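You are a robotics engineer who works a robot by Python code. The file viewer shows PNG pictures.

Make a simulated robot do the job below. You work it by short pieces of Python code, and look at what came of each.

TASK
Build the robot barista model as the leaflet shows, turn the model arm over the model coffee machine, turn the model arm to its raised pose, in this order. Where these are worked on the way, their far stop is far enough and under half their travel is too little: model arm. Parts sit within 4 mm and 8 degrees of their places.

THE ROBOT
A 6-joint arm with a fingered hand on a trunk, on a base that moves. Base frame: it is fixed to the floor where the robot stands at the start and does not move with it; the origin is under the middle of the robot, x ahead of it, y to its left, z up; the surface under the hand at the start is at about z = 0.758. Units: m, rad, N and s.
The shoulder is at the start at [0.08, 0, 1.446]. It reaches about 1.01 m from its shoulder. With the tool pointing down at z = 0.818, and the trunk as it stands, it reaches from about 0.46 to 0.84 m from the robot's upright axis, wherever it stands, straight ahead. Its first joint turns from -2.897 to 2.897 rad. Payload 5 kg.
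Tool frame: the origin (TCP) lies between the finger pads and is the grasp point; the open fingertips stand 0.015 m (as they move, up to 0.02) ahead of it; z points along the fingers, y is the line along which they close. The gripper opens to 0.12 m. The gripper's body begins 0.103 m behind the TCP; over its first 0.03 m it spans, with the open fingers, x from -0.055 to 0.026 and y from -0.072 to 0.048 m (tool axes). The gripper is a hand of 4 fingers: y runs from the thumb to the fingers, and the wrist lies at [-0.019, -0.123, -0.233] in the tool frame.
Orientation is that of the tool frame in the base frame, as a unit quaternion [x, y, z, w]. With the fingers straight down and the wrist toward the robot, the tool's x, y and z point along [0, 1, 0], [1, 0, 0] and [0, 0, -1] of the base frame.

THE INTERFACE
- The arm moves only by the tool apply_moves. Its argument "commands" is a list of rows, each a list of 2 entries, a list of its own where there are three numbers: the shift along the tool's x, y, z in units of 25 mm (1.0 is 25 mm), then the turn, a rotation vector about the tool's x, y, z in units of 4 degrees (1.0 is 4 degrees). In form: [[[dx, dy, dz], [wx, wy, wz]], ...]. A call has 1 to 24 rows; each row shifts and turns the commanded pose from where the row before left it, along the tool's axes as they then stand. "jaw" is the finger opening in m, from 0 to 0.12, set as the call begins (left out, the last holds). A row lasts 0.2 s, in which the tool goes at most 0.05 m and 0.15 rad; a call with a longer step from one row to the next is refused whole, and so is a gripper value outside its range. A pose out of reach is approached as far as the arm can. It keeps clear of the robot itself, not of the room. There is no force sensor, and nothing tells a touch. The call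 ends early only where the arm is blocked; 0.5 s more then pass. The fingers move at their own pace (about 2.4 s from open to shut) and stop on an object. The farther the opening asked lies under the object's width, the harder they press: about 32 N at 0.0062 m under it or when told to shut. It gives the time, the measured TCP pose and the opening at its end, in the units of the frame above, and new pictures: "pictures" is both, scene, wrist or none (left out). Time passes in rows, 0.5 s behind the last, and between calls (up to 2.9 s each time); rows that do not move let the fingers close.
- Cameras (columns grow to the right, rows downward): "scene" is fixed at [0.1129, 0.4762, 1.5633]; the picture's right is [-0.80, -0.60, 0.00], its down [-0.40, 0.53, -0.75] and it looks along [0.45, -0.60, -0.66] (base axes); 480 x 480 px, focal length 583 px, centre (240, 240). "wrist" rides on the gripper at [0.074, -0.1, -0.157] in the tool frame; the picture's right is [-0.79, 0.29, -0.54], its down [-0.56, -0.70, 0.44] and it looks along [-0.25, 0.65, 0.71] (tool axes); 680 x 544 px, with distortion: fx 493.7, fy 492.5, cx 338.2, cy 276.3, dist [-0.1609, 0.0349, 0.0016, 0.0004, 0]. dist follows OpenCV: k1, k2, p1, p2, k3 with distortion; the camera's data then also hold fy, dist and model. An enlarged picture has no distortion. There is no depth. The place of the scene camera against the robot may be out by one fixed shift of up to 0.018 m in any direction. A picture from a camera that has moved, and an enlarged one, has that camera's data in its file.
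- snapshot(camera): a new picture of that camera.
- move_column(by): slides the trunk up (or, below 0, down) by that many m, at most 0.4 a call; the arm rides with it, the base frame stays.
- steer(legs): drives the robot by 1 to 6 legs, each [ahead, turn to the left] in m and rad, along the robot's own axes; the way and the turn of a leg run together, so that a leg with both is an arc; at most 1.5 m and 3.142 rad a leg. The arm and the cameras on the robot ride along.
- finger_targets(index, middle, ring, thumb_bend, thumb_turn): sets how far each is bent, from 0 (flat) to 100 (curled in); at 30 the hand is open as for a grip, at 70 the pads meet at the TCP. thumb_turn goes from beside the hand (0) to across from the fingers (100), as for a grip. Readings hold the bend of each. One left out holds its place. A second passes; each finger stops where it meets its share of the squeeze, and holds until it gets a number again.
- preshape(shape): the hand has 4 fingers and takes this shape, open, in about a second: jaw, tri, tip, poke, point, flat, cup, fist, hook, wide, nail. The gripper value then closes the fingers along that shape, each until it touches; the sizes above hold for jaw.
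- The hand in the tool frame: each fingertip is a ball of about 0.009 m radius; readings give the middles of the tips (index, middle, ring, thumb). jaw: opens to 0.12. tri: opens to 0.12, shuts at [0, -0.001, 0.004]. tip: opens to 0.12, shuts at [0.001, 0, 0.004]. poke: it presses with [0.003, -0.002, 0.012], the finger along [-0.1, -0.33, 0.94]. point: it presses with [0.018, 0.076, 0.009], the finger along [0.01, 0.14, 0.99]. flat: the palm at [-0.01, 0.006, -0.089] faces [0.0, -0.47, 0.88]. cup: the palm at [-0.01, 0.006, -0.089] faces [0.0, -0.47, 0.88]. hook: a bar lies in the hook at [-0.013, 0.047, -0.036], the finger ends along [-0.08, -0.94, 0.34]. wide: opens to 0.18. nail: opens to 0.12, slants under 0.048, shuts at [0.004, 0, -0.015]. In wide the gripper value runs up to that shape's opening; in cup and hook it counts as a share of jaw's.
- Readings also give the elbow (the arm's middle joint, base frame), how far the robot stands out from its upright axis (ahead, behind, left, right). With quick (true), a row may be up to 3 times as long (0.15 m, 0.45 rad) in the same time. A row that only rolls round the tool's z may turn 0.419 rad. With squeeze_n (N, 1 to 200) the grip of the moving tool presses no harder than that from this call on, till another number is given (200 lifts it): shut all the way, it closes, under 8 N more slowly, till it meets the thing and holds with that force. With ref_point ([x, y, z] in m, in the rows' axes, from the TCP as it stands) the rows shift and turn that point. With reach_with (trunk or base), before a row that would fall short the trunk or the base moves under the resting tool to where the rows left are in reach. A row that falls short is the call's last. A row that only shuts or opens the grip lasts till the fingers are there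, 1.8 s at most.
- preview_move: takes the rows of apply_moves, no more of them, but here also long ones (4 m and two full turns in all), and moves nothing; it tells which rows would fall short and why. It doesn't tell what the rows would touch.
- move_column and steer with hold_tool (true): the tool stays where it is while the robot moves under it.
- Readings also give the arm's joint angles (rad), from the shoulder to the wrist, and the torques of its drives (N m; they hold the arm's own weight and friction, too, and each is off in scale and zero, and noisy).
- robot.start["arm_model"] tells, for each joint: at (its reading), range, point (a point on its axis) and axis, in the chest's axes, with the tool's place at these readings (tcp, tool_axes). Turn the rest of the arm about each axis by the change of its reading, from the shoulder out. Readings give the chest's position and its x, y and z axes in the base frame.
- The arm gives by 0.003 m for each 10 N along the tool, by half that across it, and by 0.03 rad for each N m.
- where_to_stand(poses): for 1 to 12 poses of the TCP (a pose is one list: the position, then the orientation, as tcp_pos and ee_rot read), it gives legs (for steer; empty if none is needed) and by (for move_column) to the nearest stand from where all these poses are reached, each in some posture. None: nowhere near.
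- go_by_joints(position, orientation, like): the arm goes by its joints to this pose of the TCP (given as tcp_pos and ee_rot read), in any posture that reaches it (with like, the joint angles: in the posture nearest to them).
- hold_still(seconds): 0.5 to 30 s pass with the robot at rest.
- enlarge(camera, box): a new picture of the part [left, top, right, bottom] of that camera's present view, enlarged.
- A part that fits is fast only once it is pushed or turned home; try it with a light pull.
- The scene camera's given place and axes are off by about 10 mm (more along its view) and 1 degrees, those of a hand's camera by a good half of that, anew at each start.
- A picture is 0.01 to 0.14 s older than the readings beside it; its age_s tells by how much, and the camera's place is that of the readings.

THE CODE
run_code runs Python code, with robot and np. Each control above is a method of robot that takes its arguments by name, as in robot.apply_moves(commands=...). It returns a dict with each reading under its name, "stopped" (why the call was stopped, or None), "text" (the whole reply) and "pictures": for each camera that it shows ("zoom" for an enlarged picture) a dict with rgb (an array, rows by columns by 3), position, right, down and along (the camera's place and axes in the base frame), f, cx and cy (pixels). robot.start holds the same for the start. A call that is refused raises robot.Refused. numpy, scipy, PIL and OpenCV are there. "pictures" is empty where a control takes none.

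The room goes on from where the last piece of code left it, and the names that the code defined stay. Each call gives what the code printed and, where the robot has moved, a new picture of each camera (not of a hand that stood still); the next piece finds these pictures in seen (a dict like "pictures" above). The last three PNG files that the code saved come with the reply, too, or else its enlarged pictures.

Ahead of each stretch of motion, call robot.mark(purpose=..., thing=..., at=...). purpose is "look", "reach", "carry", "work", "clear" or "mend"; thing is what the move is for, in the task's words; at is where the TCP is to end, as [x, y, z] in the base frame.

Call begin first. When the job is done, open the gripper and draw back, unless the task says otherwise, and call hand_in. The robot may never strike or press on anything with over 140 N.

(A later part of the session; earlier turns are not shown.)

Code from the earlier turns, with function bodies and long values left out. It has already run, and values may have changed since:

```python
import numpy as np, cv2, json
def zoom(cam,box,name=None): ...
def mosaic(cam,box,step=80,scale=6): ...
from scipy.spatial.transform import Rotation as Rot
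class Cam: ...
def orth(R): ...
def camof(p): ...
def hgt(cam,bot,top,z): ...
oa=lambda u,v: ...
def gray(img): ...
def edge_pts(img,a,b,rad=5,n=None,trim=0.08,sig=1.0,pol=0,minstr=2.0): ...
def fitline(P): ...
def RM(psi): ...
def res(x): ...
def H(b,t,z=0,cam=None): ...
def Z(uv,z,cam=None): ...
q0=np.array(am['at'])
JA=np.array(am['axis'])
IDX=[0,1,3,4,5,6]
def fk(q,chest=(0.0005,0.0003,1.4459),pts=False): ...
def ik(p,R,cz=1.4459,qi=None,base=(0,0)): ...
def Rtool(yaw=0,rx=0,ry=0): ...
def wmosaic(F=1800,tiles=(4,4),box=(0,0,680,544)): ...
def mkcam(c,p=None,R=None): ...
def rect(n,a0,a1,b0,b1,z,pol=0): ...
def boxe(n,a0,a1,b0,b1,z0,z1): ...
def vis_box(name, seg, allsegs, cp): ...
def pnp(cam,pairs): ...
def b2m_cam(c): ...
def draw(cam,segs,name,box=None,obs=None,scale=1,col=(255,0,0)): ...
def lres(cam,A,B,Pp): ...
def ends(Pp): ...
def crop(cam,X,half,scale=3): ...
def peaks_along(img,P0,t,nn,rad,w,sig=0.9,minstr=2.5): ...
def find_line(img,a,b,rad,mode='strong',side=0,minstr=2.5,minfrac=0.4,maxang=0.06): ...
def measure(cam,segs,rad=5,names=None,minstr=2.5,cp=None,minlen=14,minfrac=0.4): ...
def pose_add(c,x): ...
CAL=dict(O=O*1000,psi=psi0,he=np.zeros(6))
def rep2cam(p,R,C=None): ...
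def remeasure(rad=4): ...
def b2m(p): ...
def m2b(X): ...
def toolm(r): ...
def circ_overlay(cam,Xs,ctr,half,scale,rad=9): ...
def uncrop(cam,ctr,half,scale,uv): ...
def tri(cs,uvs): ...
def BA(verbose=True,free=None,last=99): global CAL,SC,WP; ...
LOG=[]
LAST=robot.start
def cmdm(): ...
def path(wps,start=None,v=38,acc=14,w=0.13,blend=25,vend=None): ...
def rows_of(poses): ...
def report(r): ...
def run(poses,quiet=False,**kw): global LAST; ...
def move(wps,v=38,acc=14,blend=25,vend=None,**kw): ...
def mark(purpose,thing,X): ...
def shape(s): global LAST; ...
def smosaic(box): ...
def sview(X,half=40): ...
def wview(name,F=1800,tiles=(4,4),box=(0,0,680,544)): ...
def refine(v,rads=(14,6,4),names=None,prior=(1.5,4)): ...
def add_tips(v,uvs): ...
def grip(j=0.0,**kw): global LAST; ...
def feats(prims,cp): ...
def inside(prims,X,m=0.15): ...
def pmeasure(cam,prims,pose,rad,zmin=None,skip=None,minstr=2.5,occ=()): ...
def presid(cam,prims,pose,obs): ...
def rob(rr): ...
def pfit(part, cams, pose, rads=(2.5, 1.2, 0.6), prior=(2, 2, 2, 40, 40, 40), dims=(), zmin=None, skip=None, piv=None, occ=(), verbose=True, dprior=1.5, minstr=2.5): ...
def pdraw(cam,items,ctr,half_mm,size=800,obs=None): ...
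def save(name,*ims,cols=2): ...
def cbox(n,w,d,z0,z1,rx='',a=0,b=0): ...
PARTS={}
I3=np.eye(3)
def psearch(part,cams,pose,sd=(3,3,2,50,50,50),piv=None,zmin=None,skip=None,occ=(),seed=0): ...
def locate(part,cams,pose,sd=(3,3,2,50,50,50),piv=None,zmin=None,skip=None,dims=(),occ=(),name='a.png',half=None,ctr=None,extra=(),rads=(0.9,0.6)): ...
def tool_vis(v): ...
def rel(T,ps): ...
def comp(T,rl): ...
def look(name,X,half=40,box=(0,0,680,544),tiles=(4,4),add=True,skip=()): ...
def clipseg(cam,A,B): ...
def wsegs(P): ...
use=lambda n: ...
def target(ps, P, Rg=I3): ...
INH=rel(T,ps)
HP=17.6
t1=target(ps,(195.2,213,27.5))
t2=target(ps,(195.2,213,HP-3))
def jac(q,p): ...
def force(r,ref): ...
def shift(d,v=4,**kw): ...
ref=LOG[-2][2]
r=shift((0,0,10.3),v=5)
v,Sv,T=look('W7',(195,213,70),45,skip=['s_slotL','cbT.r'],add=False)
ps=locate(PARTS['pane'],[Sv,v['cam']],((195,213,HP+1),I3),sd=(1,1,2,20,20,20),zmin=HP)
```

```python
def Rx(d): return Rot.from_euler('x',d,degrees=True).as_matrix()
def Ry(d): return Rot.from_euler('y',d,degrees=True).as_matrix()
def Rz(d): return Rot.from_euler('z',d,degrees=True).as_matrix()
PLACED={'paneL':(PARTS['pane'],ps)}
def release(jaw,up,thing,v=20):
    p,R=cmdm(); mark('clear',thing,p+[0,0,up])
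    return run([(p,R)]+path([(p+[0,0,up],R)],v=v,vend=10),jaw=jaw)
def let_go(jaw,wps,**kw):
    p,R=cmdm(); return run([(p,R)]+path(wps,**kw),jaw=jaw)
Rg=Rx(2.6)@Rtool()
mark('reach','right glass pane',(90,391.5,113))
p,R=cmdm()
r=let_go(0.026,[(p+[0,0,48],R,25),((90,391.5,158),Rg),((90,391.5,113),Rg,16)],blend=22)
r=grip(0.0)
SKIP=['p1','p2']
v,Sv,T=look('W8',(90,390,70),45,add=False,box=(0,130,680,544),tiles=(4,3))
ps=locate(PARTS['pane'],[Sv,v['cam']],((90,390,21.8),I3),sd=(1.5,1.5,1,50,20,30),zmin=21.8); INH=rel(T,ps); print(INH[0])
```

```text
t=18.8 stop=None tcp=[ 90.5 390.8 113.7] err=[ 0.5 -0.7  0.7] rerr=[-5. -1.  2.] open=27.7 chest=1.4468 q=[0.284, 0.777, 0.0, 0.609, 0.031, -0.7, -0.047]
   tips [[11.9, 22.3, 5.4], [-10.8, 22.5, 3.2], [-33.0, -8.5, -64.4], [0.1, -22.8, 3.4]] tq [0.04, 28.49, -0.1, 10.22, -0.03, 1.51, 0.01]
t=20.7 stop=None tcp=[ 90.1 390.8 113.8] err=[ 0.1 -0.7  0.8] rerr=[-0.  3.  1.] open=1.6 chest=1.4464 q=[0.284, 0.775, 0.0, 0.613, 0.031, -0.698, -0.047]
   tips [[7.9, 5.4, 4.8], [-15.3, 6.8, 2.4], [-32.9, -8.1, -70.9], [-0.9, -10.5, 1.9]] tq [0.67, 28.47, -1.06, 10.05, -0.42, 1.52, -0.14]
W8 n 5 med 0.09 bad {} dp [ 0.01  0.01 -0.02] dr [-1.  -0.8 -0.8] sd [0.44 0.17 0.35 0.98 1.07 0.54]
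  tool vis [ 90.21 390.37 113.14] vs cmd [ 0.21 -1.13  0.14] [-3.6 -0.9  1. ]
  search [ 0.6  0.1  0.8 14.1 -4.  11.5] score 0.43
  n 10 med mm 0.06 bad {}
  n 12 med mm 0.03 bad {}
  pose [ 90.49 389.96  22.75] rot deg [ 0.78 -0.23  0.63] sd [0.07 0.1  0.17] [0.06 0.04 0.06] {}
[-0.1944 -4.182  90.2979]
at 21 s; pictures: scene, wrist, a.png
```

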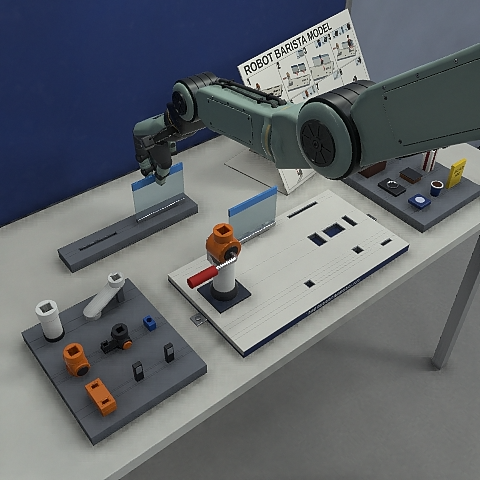

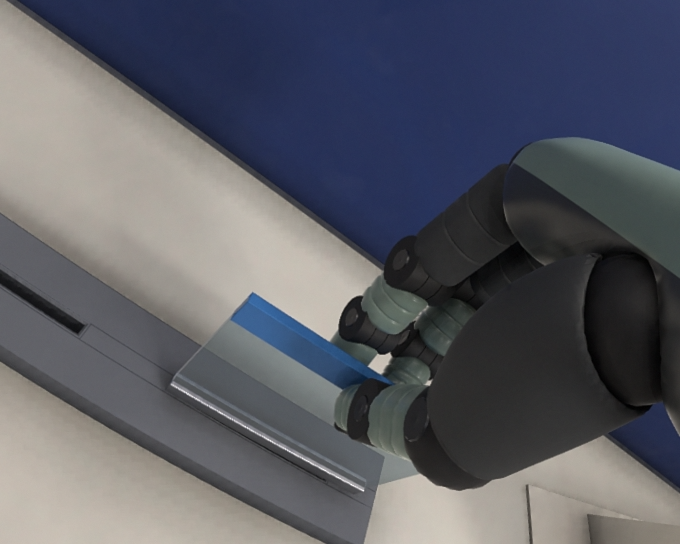

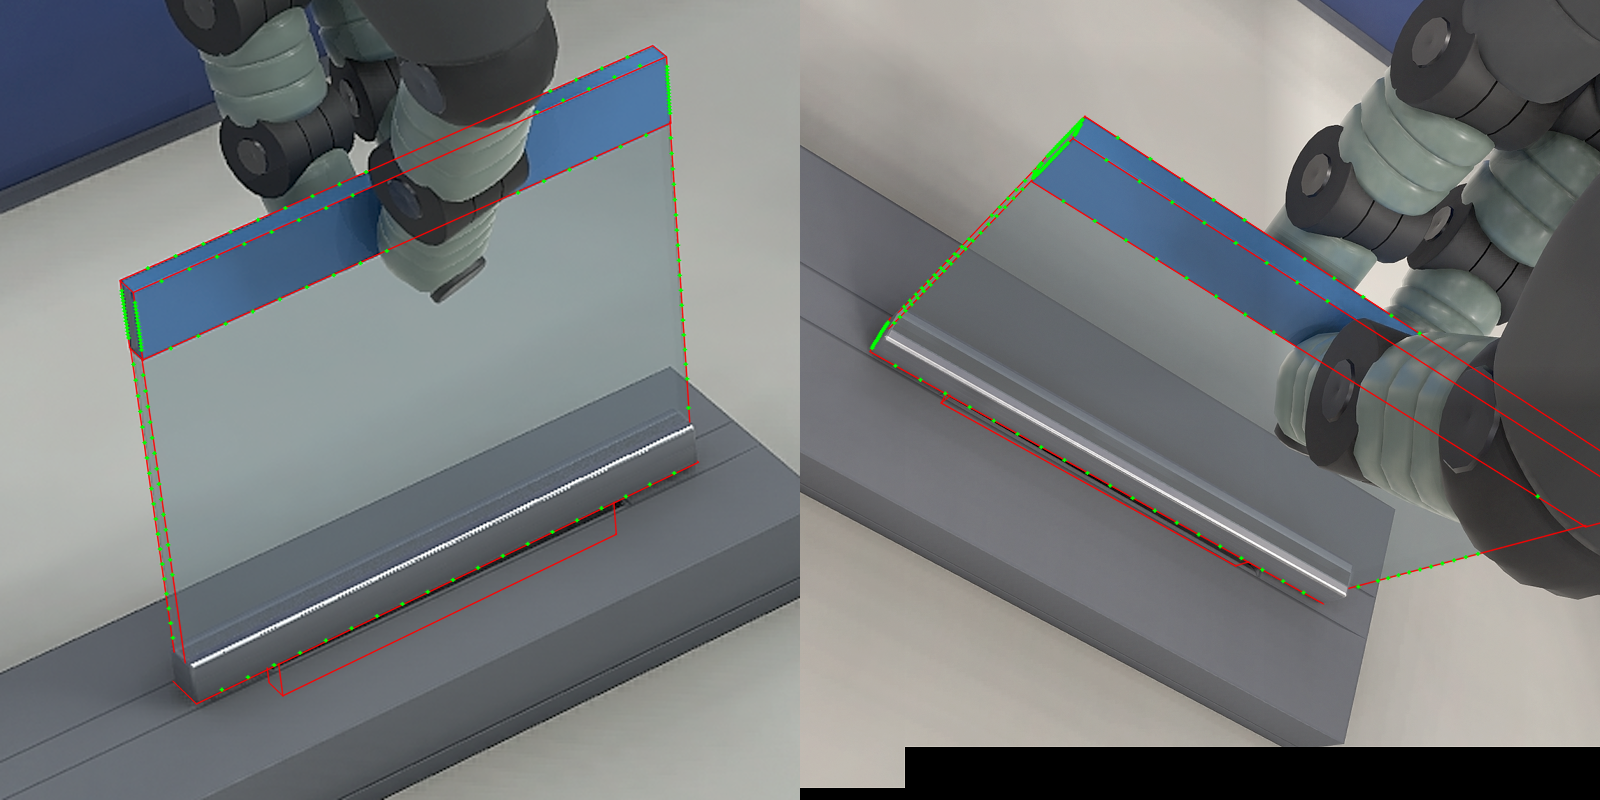

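```python
def tool_for(P,inh,Rg=I3):
    Rt=Rg@inh[1].T; return np.array(P,float)-Rt@inh[0],Rt
HP=17.9
pt,Rt=tool_for((335,213,33),INH); pt=pt+[-0.8,0.5,0]; p,R=cmdm(); print(pt)
mark('carry','right glass pane',pt-[0,0,15])
r=move([(p+[0,0,30],R,16),((120,365,235),None),((pt[0],pt[1],245),Rt),(pt,Rt,24)],blend=40)
v,Sv,T=look('W9',(335,213,70),45,skip=['s_slotL','s_slotR','cbT.r'])
ps=locate(PARTS['pane'],[Sv,v['cam']],comp(T,INH),sd=(2,2,2,40,40,30),piv=(0,0,87)); INH=rel(T,ps); print(INH[0])
```

```text
[334.2971 215.1435 123.3799]
t=24.8 stop=None tcp=[335.4 215.6 124.3] err=[1.1 0.5 0.9] rerr=[-1. -4.  3.] open=0.2 chest=1.4464 q=[0.768, 0.398, 0.0, 1.309, 0.342, -1.122, -0.564]
   tips [[10.5, 5.5, 5.1], [-8.8, 6.0, 2.4], [-32.3, -5.4, -77.4], [0.5, -10.7, 2.1]] tq [0.61, 22.47, -0.36, 10.88, 0.65, 1.29, 0.02]
W9 n 13 med 0.12 bad {} dp [-1.44 -0.89 -0.55] dr [ 0.3  0.3 -0.1] sd [0.1  0.11 0.13 0.46 0.32 0.19]
  tool vis [334.97 214.41 123.71] vs cmd [ 0.67 -0.74  0.33] [-0.6 -5.4  4. ]
  search [ -0.6  -0.5  -0.2 -71.3  -2.8  44.4] score 0.35
  n 14 med mm 0.18 bad {}
  n 16 med mm 0.1 bad {}
  pose [335.16 206.2   33.15] rot deg [-4.13 -0.51  2.71] sd [0.04 0.1  0.15] [0.05 0.04 0.06] {}
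[ -0.0236 -10.6935  90.2953]
at 25 s; pictures: scene, wrist, a.png
```

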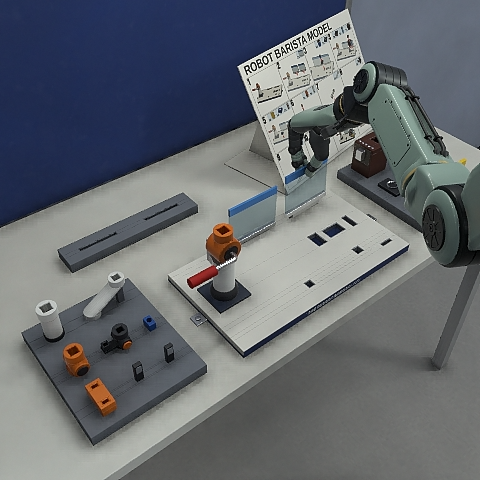

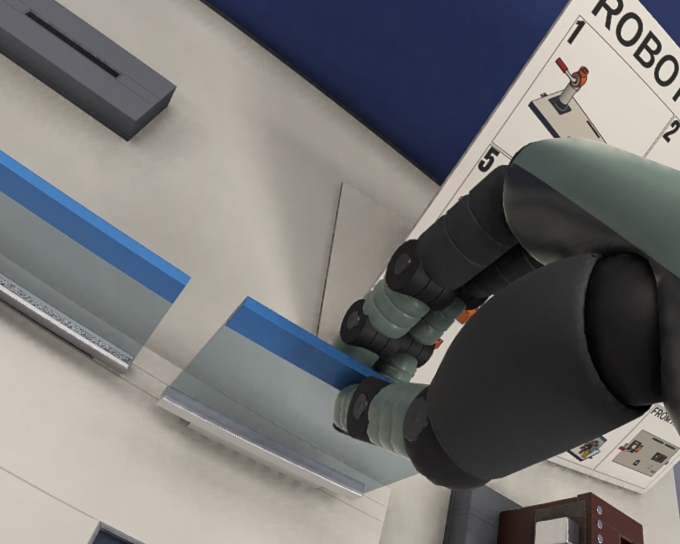

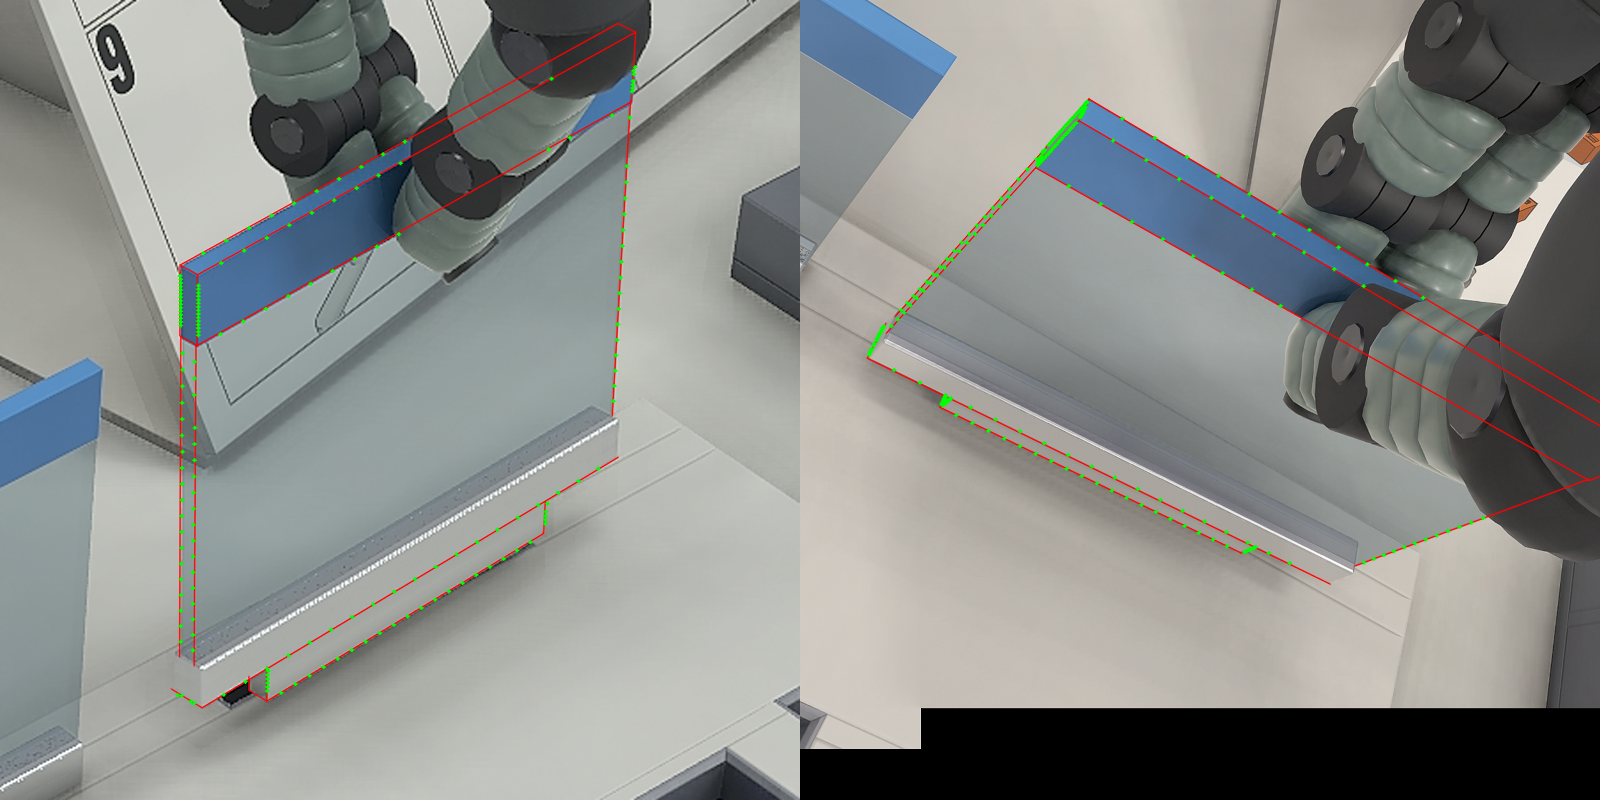

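```python
r=move([target(ps,(335,213,30.2))],v=12); ref=r
v,Sv,T=look('W10',(335,213,70),45,skip=['s_slotL','s_slotR','cbT.r'],add=False)
ps=locate(PARTS['pane'],[Sv,v['cam']],comp(T,INH),sd=(1,1,1,25,25,25),piv=(0,0,87)); INH=rel(T,ps); print(INH[0])
```

```text
t=25.5 stop=None tcp=[336.5 214.2 122. ] err=[ 1.3 -1.3  1.1] rerr=[ 4. -4.  3.] open=1.1 chest=1.4464 q=[0.78, 0.353, 0.0, 1.342, 0.377, -1.038, -0.548]
   tips [[7.1, 7.3, 4.7], [-10.8, 6.0, 3.5], [-32.3, -5.4, -77.4], [-1.4, -10.3, 2.4]] tq [-0.33, 21.98, -0.88, 10.34, 0.66, 1.39, 0.0]
W10 n 12 med 0.11 bad {} dp [-1.33 -0.72 -0.42] dr [-0.  -1.4 -0.7] sd [0.1  0.1  0.13 0.47 0.32 0.2 ]
  tool vis [335.74 214.27 121.81] vs cmd [ 0.53 -1.16  0.96] [ 3.4 -4.3  3.9]
  search [  1.1   0.6   0.5  -7.3 -15.5 -63.7] score 0.34
  n 14 med mm 0.16 bad {'bandB.f': -0.4, 'bandV.fl': -0.6, 'bandV.bl': -0.4, 'glassV.bl': -0.4}
  n 15 med mm 0.05 bad {}
  pose [337.2 213.1  31.2] rot deg [-0.18 -0.78 -3.85] sd [0.05 0.12 0.16] [0.05 0.04 0.07] {}
[ -2.4545 -10.4524  89.9861]
at 25 s; pictures: scene, wrist, a.png
```

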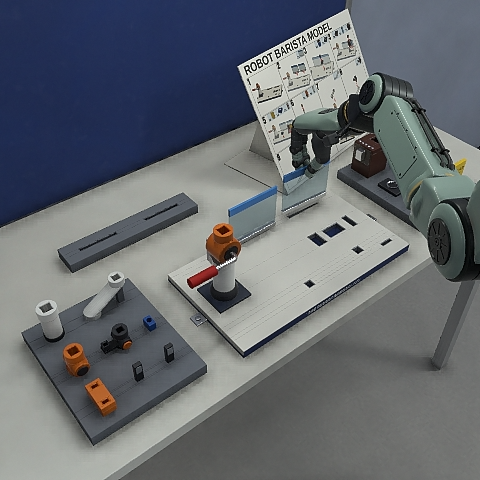

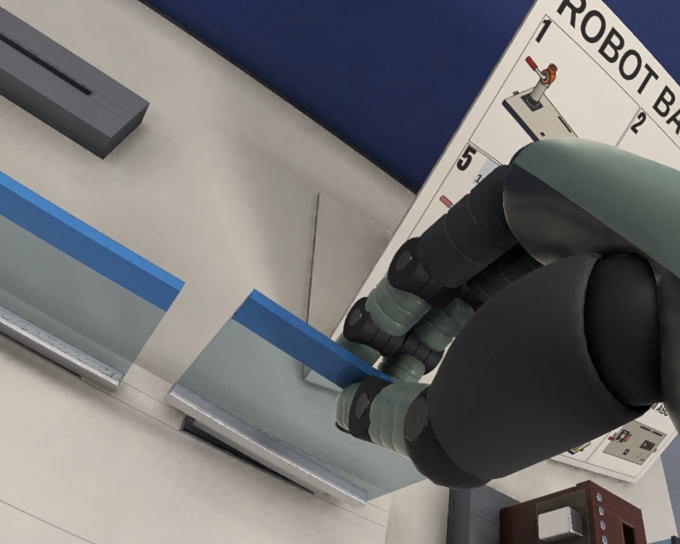

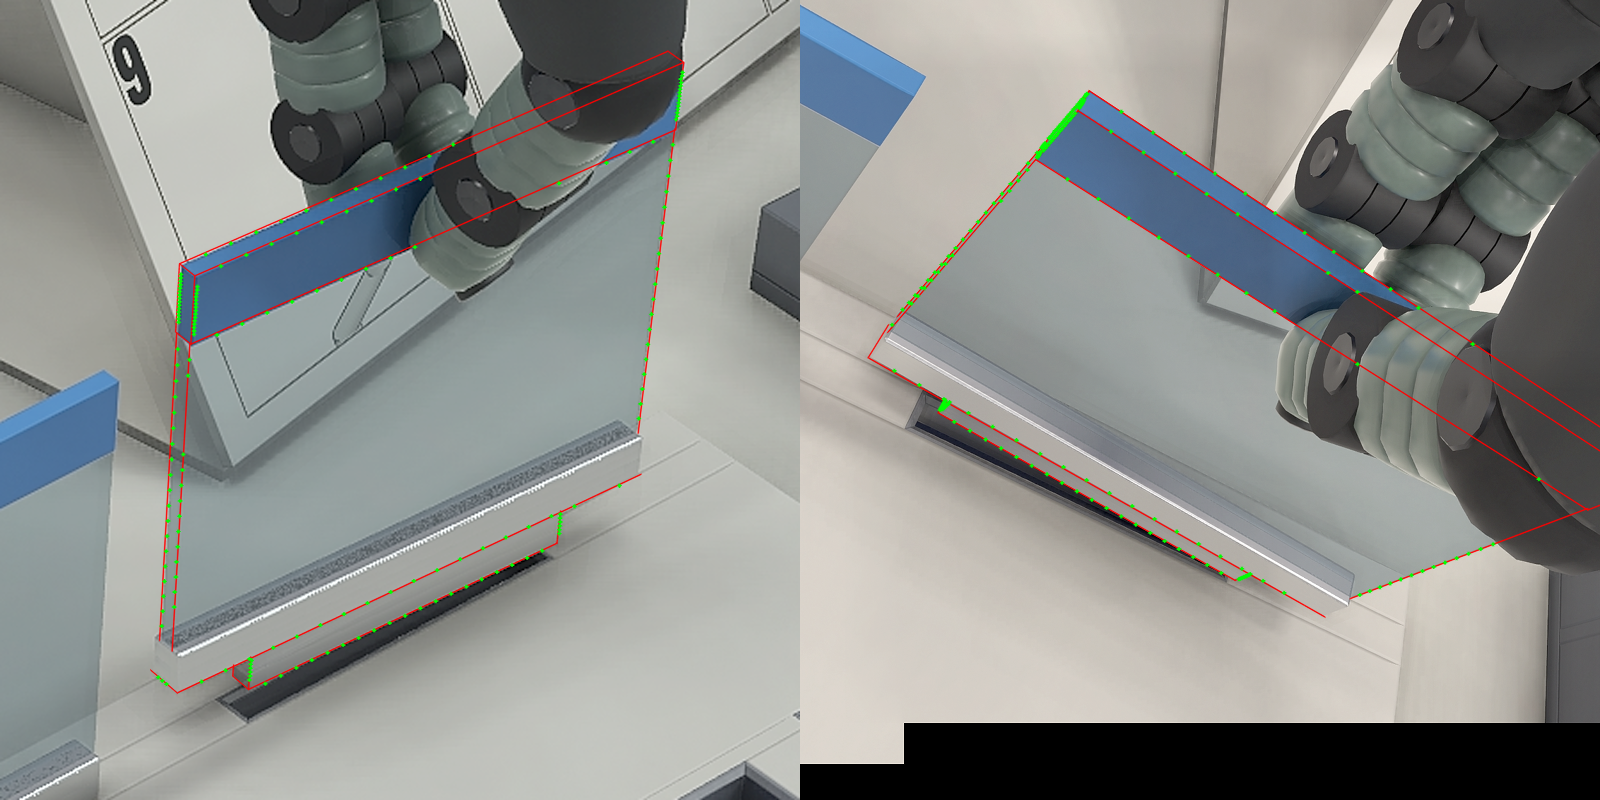

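```python
r=move([target(ps,(335.3,213,29.6),Rz(-0.8))],v=6); ref=r
v,Sv,T=look('W11',(335,213,70),45,skip=['s_slotL','s_slotR','cbT.r'],add=False)
ps=locate(PARTS['pane'],[Sv,v['cam']],comp(T,INH),sd=(1,1,1,25,25,45),piv=(0,0,87)); INH=rel(T,ps); print(INH[0])
```

```text
t=26.2 stop=None tcp=[336.5 215.3 119. ] err=[ 2.1  0.3 -0.3] rerr=[-0. -3. -4.] open=1.1 chest=1.4452 q=[0.794, 0.367, 0.0, 1.316, 0.428, -1.058, -0.614]
   tips [[8.4, 7.5, 5.2], [-15.8, 5.4, 3.4], [-32.3, -5.4, -77.4], [-0.3, -11.3, 1.4]] tq [0.22, 21.84, -0.41, 10.07, 0.79, 1.18, -0.01]
W11 n 12 med 0.11 bad {} dp [-0.76 -0.59 -0.81] dr [ 1.5  0.7 -1.7] sd [0.1  0.1  0.13 0.48 0.31 0.2 ]
  tool vis [335.15 214.65 119.49] vs cmd [ 0.73 -0.32  0.22] [-1.1 -5.4 -4. ]
  search [ -0.3  -0.6  -0.1  -9.2 -10.3 -89.6] score 0.4
  n 13 med mm 0.15 bad {}
  n 16 med mm 0.07 bad {}
  pose [336.14 211.91  28.73] rot deg [-0.93 -0.69 -6.4 ] sd [0.04 0.1  0.13] [0.05 0.04 0.07] {}
[ -3.0757 -11.9255  89.9729]
at 26 s; pictures: scene, wrist, a.png
```

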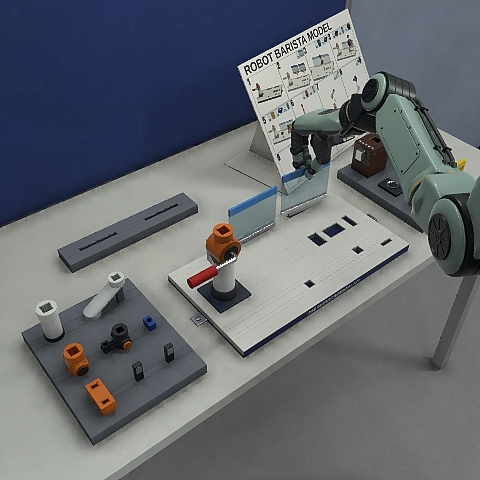

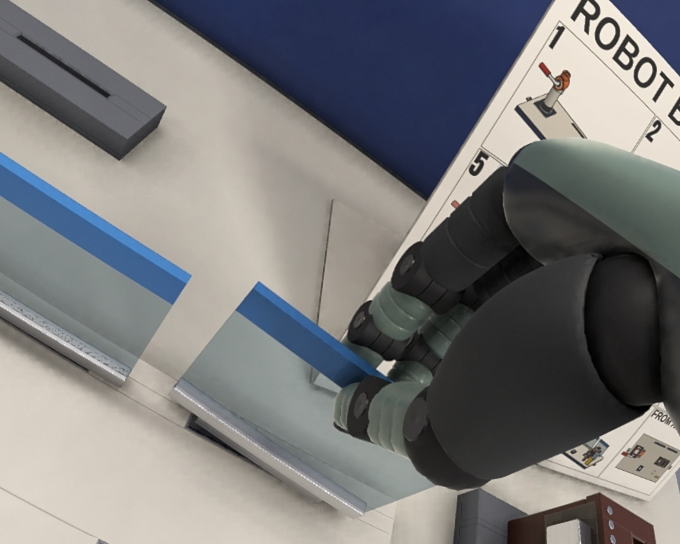

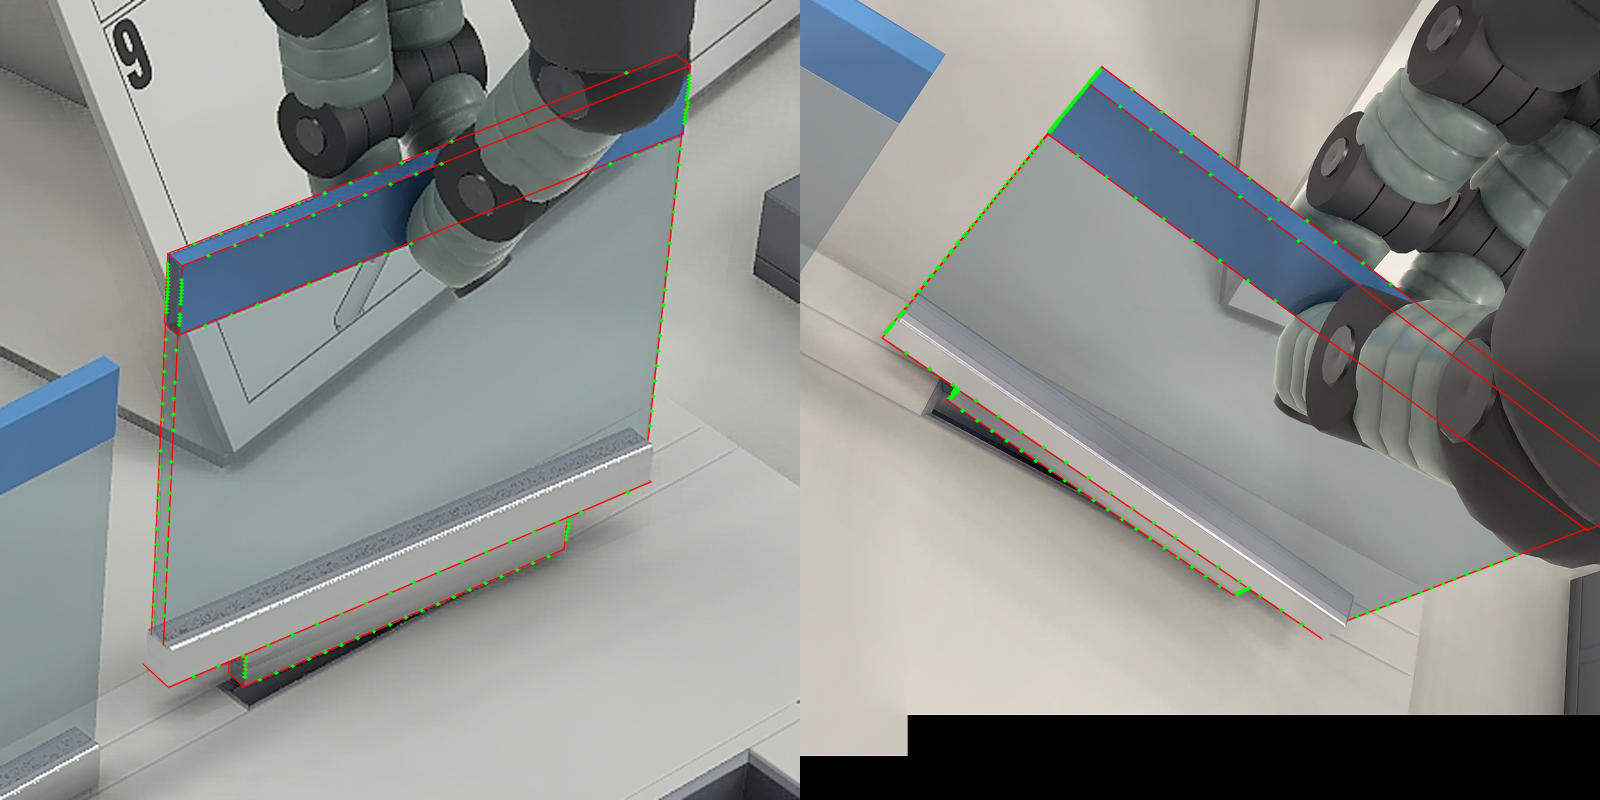

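```python
r=robot.apply_moves(commands=[[[0,0,0],[0,0,0]]],squeeze_n=14); LAST=r; report(r)
for i in range(2):
    r=robot.hold_still(seconds=0.5); LAST=r; report(r)
v,Sv,T=look('W12',(335,213,70),45,skip=['s_slotL','s_slotR','cbT.r'],add=False)
ps=locate(PARTS['pane'],[Sv,v['cam']],comp(T,INH),sd=(2,2,1,35,25,70),piv=(0,0,87)); INH=rel(T,ps); print(INH[0])
```

```text
t=26.9 stop=None tcp=[336.2 214.9 119.1] err=[ 1.8 -0.1 -0.2] rerr=[-0. -3. -4.] open=0.5 chest=1.4452 q=[0.792, 0.367, 0.0, 1.316, 0.426, -1.058, -0.613]
   tips [[10.8, 4.6, 5.7], [-11.1, 6.8, 4.0], [-32.3, -5.4, -77.4], [0.8, -11.1, 2.5]] tq [-0.03, 21.65, -0.27, 10.2, 0.73, 1.36, 0.13]
t=27.4 stop=None tcp=[336.2 214.9 118.9] err=[ 1.8 -0.1 -0.4] rerr=[-0. -3. -4.] open=1.4 chest=1.4452 q=[0.792, 0.367, 0.0, 1.316, 0.428, -1.058, -0.613]
   tips [[10.6, 6.1, 5.1], [-11.8, 7.1, 4.3], [-32.3, -5.4, -77.4], [-0.3, -11.4, 3.5]] tq [0.18, 21.48, -0.73, 10.55, 0.79, 1.31, -0.01]
t=27.9 stop=None tcp=[336.3 214.9 119. ] err=[ 1.9 -0.  -0.3] rerr=[-0. -3. -4.] open=1.0 chest=1.4452 q=[0.792, 0.367, 0.0, 1.316, 0.426, -1.058, -0.613]
   tips [[10.6, 6.1, 5.1], [-10.7, 7.1, 4.6], [-32.3, -5.4, -77.4], [-0.3, -11.4, 3.5]] tq [-0.4, 21.56, -1.21, 10.57, 0.74, 1.21, 0.07]
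W12 n 12 med 0.15 bad {} dp [-0.52 -0.92 -0.84] dr [1.6 0.7 0. ] sd [0.1  0.1  0.13 0.48 0.31 0.2 ]
  tool vis [334.94 214.15 119.53] vs cmd [ 0.52 -0.82  0.26] [-1.6 -5.8 -2.6]
  search [ -1.5  -0.5  -0.3  10.8  47.6 172.3] score 0.33
  n 14 med mm 0.09 bad {}
  n 16 med mm 0.09 bad {}
  pose [330.45 211.57  28.54] rot deg [-0.47  1.96  3.61] sd [0.04 0.1  0.14] [0.05 0.04 0.06] {}
[  2.441  -11.7923  90.3399]
at 28 s; pictures: scene, wrist, a.png
```

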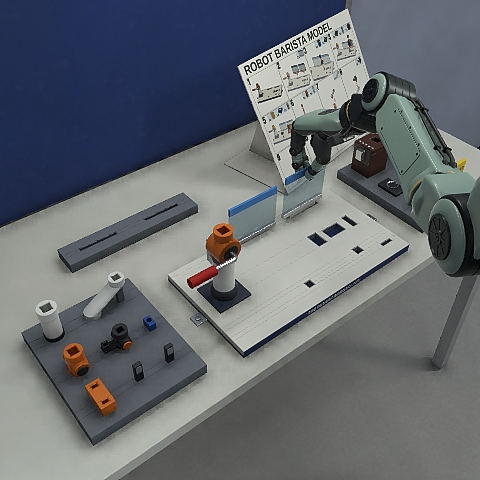

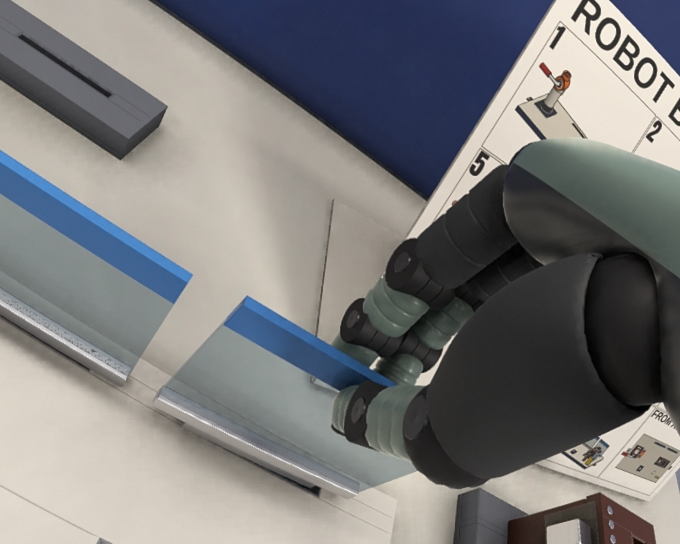

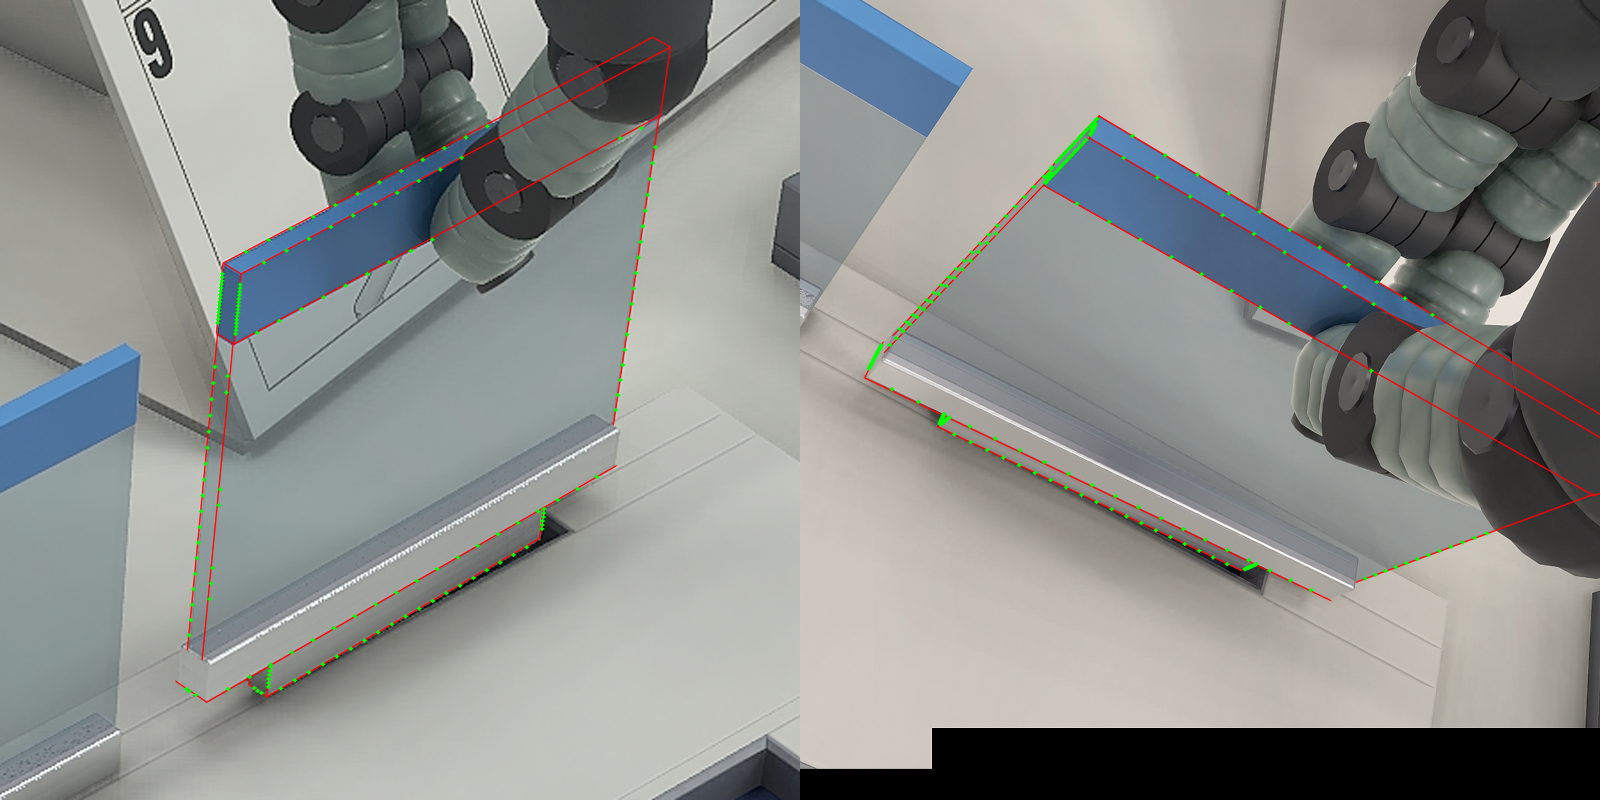

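```python
r=move([target(ps,(335,213,30.0))],v=6); ref=r
v,Sv,T=look('W13',(335,213,70),45,skip=['s_slotL','s_slotR','cbT.r'],add=False)
ps=locate(PARTS['pane'],[Sv,v['cam']],comp(T,INH),sd=(1.5,1.5,1,25,25,60),piv=(0,0,87)); INH=rel(T,ps); print(INH[0])
```

```text
t=28.6 stop=None tcp=[336.6 215.3 121.4] err=[ 0.6 -0.2  0.5] rerr=[ 0.  4. -3.] open=1.0 chest=1.4452 q=[0.773, 0.342, 0.0, 1.354, 0.354, -1.019, -0.532]
   tips [[11.2, 4.7, 4.6], [-10.7, 7.1, 4.6], [-32.3, -5.4, -77.4], [-0.3, -11.4, 3.5]] tq [-0.3, 21.34, -0.59, 10.81, 0.59, 1.51, 0.02]
W13 n 11 med 0.13 bad {} dp [-2.6  -1.6  -1.46] dr [ 4.8 -2.9  6.1] sd [0.1  0.1  0.13 0.45 0.32 0.25]
  tool vis [336.28 215.17 120.81] vs cmd [ 0.23 -0.33 -0.03] [ 1.6 -3.6  3.2]
  search [-0.   0.   0.4 13.3 13.5  3.8] score 0.38
  n 13 med mm 0.06 bad {'bandT.f': 0.4, 'glassV.fl': 0.5}
  n 16 med mm 0.08 bad {}
  pose [333.37 215.03  30.1 ] rot deg [1.04 0.85 0.48] sd [0.05 0.11 0.16] [0.06 0.04 0.06] {}
[  3.7318 -10.6243  90.058 ]
at 29 s; pictures: scene, wrist, a.png
```

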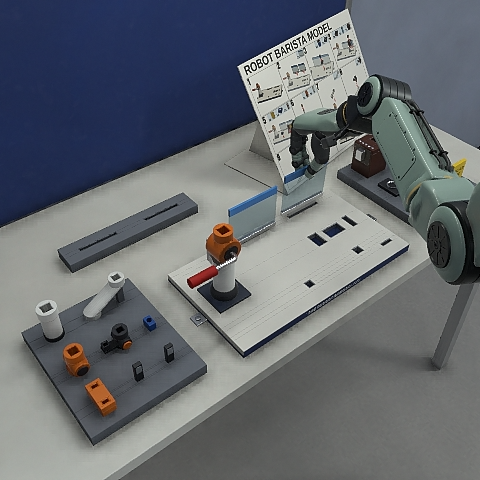

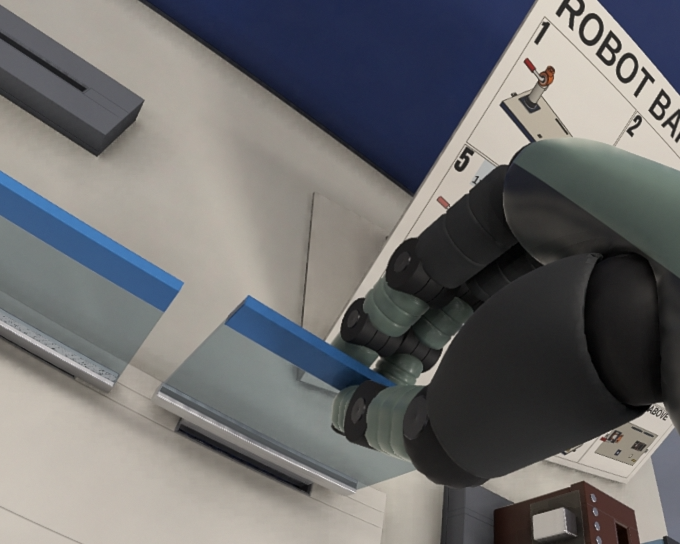

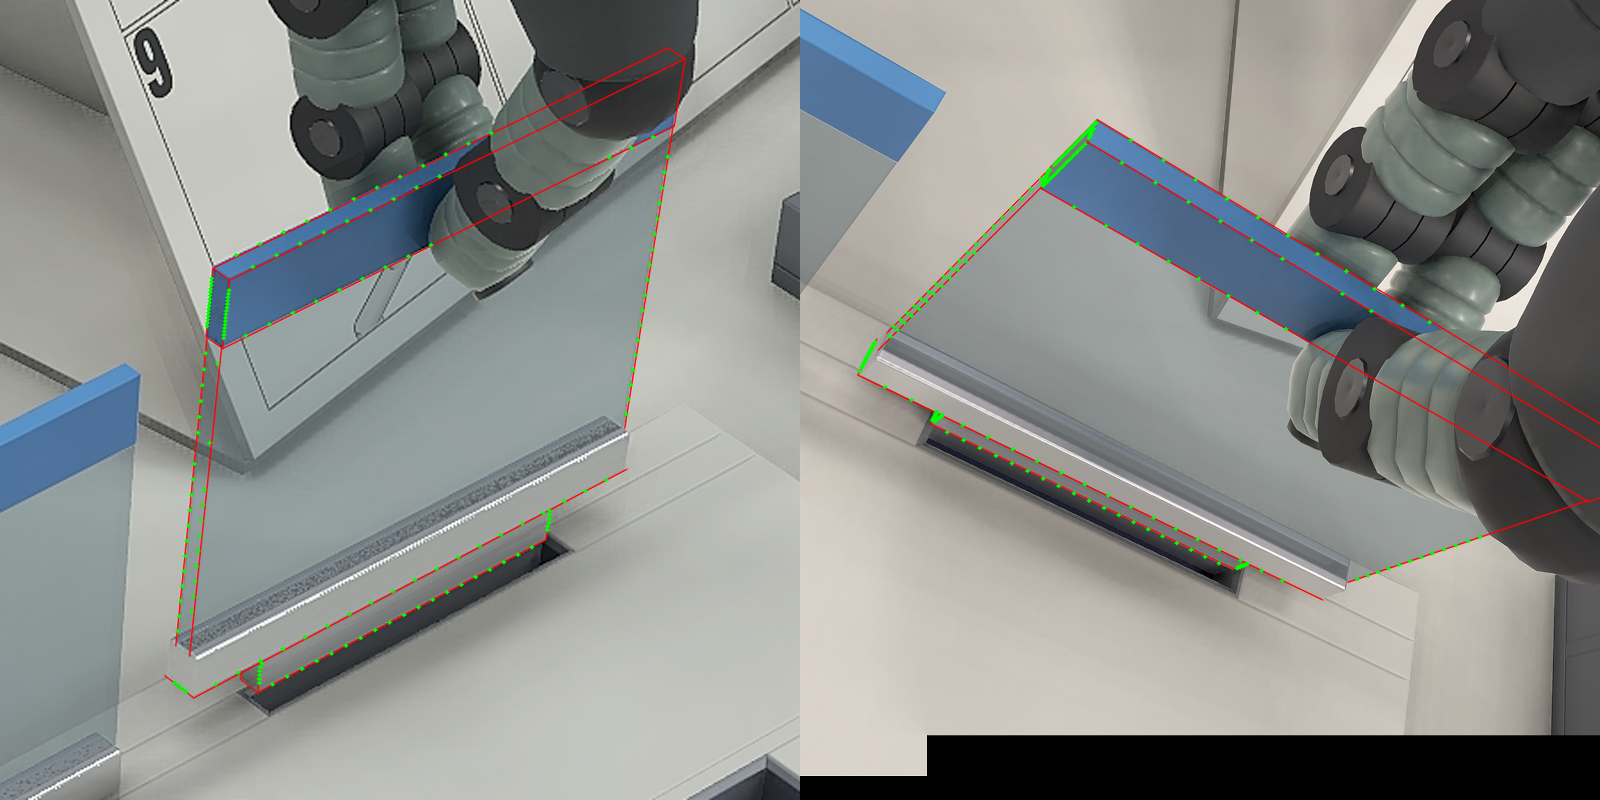

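```python
mark('work','right glass pane',target(ps,(335,213,HP))[0])
t1=target(ps,(335,213,29.2)); t2=target(ps,(335,213,HP+1.5))
r=move([(*t1,3),(*t2,4)],v=4,blend=1,vend=2); print(force(r,ref))
v,Sv,T=look('W14',(335,213,70),45,skip=['s_slotL','s_slotR','cbT.r'],add=False)
ps=locate(PARTS['pane'],[Sv,v['cam']],comp(T,INH),sd=(1.5,1.5,1.5,25,25,40),piv=(0,0,87),zmin=HP); print(rel(T,ps)[0])
```

```text
t=29.4 stop=None tcp=[336.5 215.4 110.3] err=[0.2 0.3 0.1] rerr=[ 2. -1. -4.] open=1.0 chest=1.4452 q=[0.759, 0.344, 0.0, 1.328, 0.323, -0.993, -0.518]
   tips [[11.2, 4.7, 4.6], [-10.7, 7.1, 4.6], [-32.3, -5.4, -77.4], [-0.3, -11.4, 3.5]] tq [0.16, 20.7, -0.36, 9.95, 0.47, 1.17, -0.1]
[0.0836 1.0391 0.9985]
W14 n 12 med 0.17 bad {} dp [-2.04 -0.78  0.93] dr [ 0.1 -1.6  0.1] sd [0.09 0.1  0.12 0.45 0.3  0.2 ]
  tool vis [336.56 214.96 111.53] vs cmd [ 0.21 -0.14  1.39] [ 2.3 -4.6 -2.3]
  search [ 0.4  0.6 -1.2 -2.7 -1.1 -3.6] score 0.36
  n 11 med mm 0.25 bad {'bandT.b': 0.4, 'bandB.f': -0.5, 'bandV.bl': -0.4, 'glassV.bl': -0.5}
  n 12 med mm 0.09 bad {}
  pose [335.14 213.45  20.12] rot deg [-0.03  0.03 -0.44] sd [0.06 0.13 0.2 ] [0.07 0.05 0.06] {}
[  3.6981 -10.5203  90.7538]
at 29 s; pictures: scene, wrist, a.png
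```

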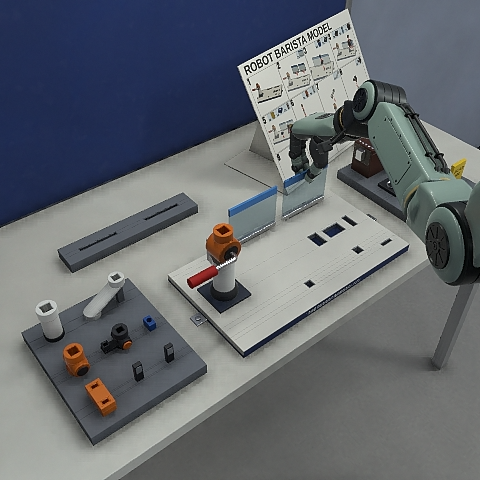

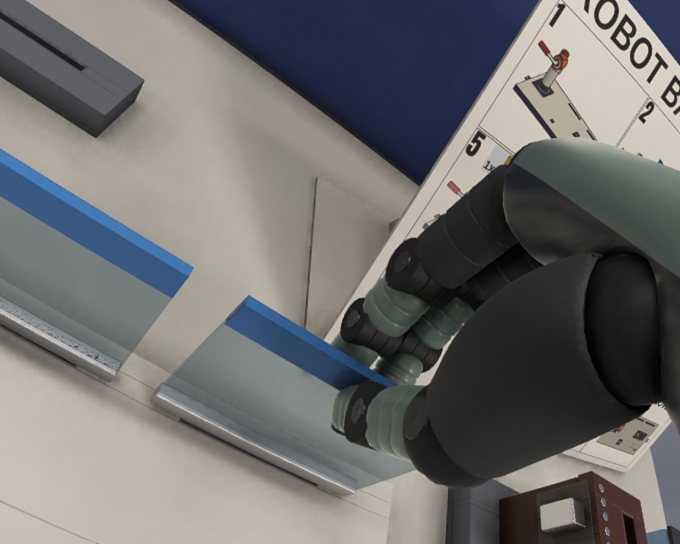

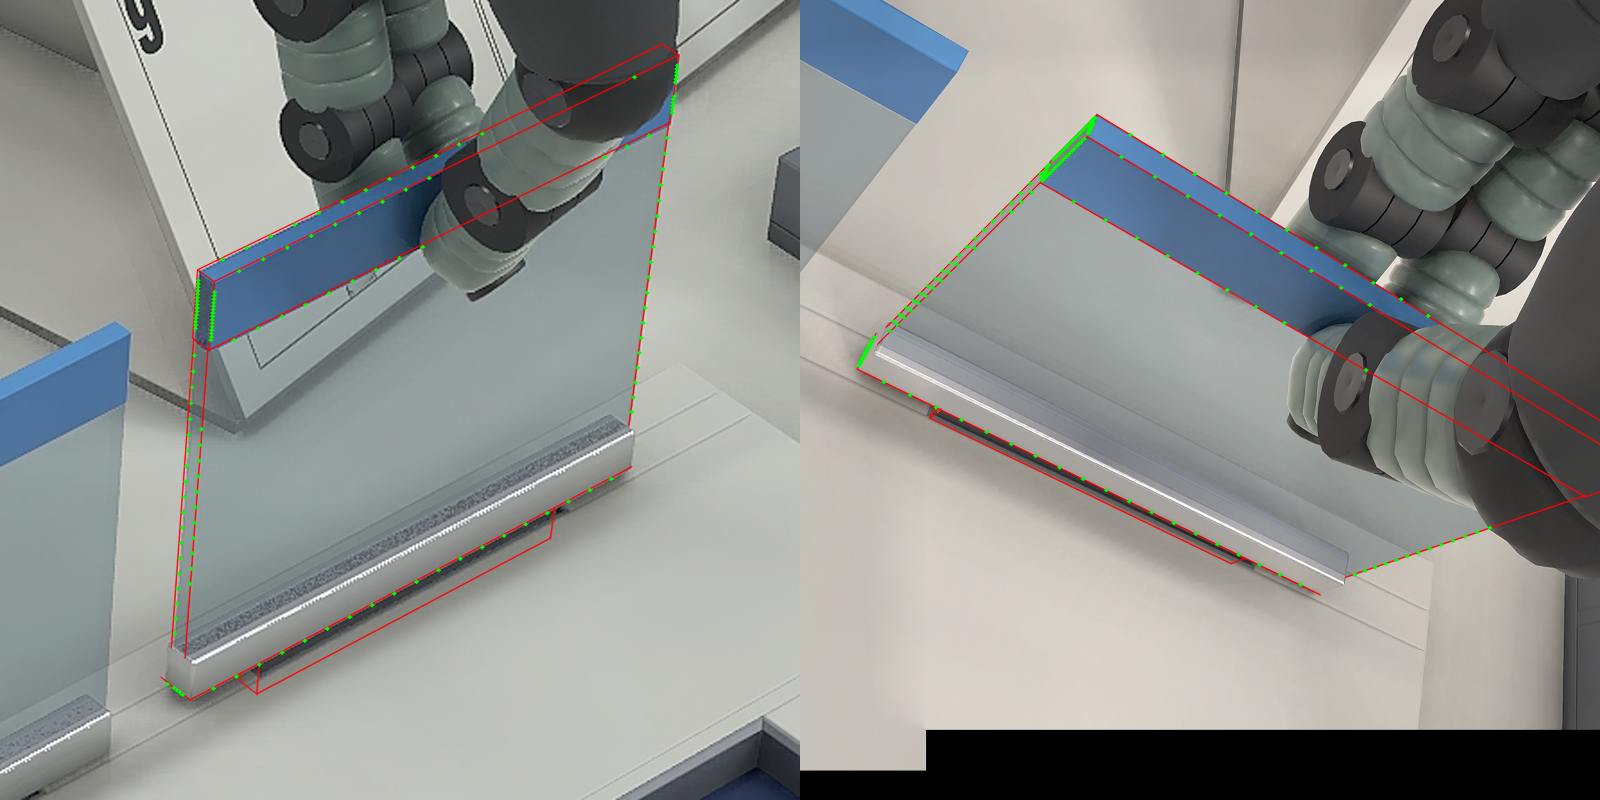

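```python
def check(name,part,X,P,half=45,skip=(),sd=(1,1,1.5,20,20,20),pskip=None,zmin=None,box=(0,0,680,544),tiles=(4,4),img='a.png',**kw):
    v,Sv,T=look(name,X,half,skip=skip,add=False,box=box,tiles=tiles)
    ps=locate(part,[Sv,v['cam']],P,sd=sd,zmin=zmin,skip=pskip,name=img,**kw); return ps,T,v,Sv
SKIP=['p1','p2','s_slotL','s_slotR','cbT.r']
r=shift((0,0,-9.5),v=3,squeeze_n=24); print(force(r,ref))
ps,T,v,Sv=check('W15',PARTS['pane'],(335,213,70),((335,213,HP+0.5),I3),zmin=HP); print(rel(T,ps)[0])
```

```text
t=30.3 stop=None tcp=[336.8 214.8 109.7] err=[ 0.4 -0.3  9. ] rerr=[10. -0. -4.] open=0.0 chest=1.445 q=[0.761, 0.342, 0.0, 1.321, 0.328, -0.979, -0.524]
   tips [[11.2, 4.7, 4.6], [-9.9, 6.9, 4.4], [-32.3, -5.4, -77.4], [0.1, -10.4, 3.8]] tq [-0.19, 13.17, -0.15, 3.48, -0.44, 0.08, -0.17]
[-0.6258 -2.7382 16.385 ]
W15 n 12 med 0.15 bad {} dp [-1.02 -0.39 -0.71] dr [ 1.7 -1.  -0.8] sd [0.09 0.09 0.12 0.45 0.3  0.2 ]
  tool vis [336.09 214.52 108.77] vs cmd [-0.26 -0.58  8.13] [ 9.1 -5.2 -2.6]
  search [-0.1  0.3  0.2  5.4 -2.5 -4.1] score 0.39
  n 11 med mm 0.17 bad {'glassV.bl': -0.4}
  n 12 med mm 0.06 bad {}
  pose [334.93 213.4   18.37] rot deg [ 0.28 -0.19 -0.36] sd [0.08 0.1  0.19] [0.06 0.04 0.06] {}
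[  3.4329 -10.6231  89.7261]
at 30 s; pictures: scene, wrist, a.png
```

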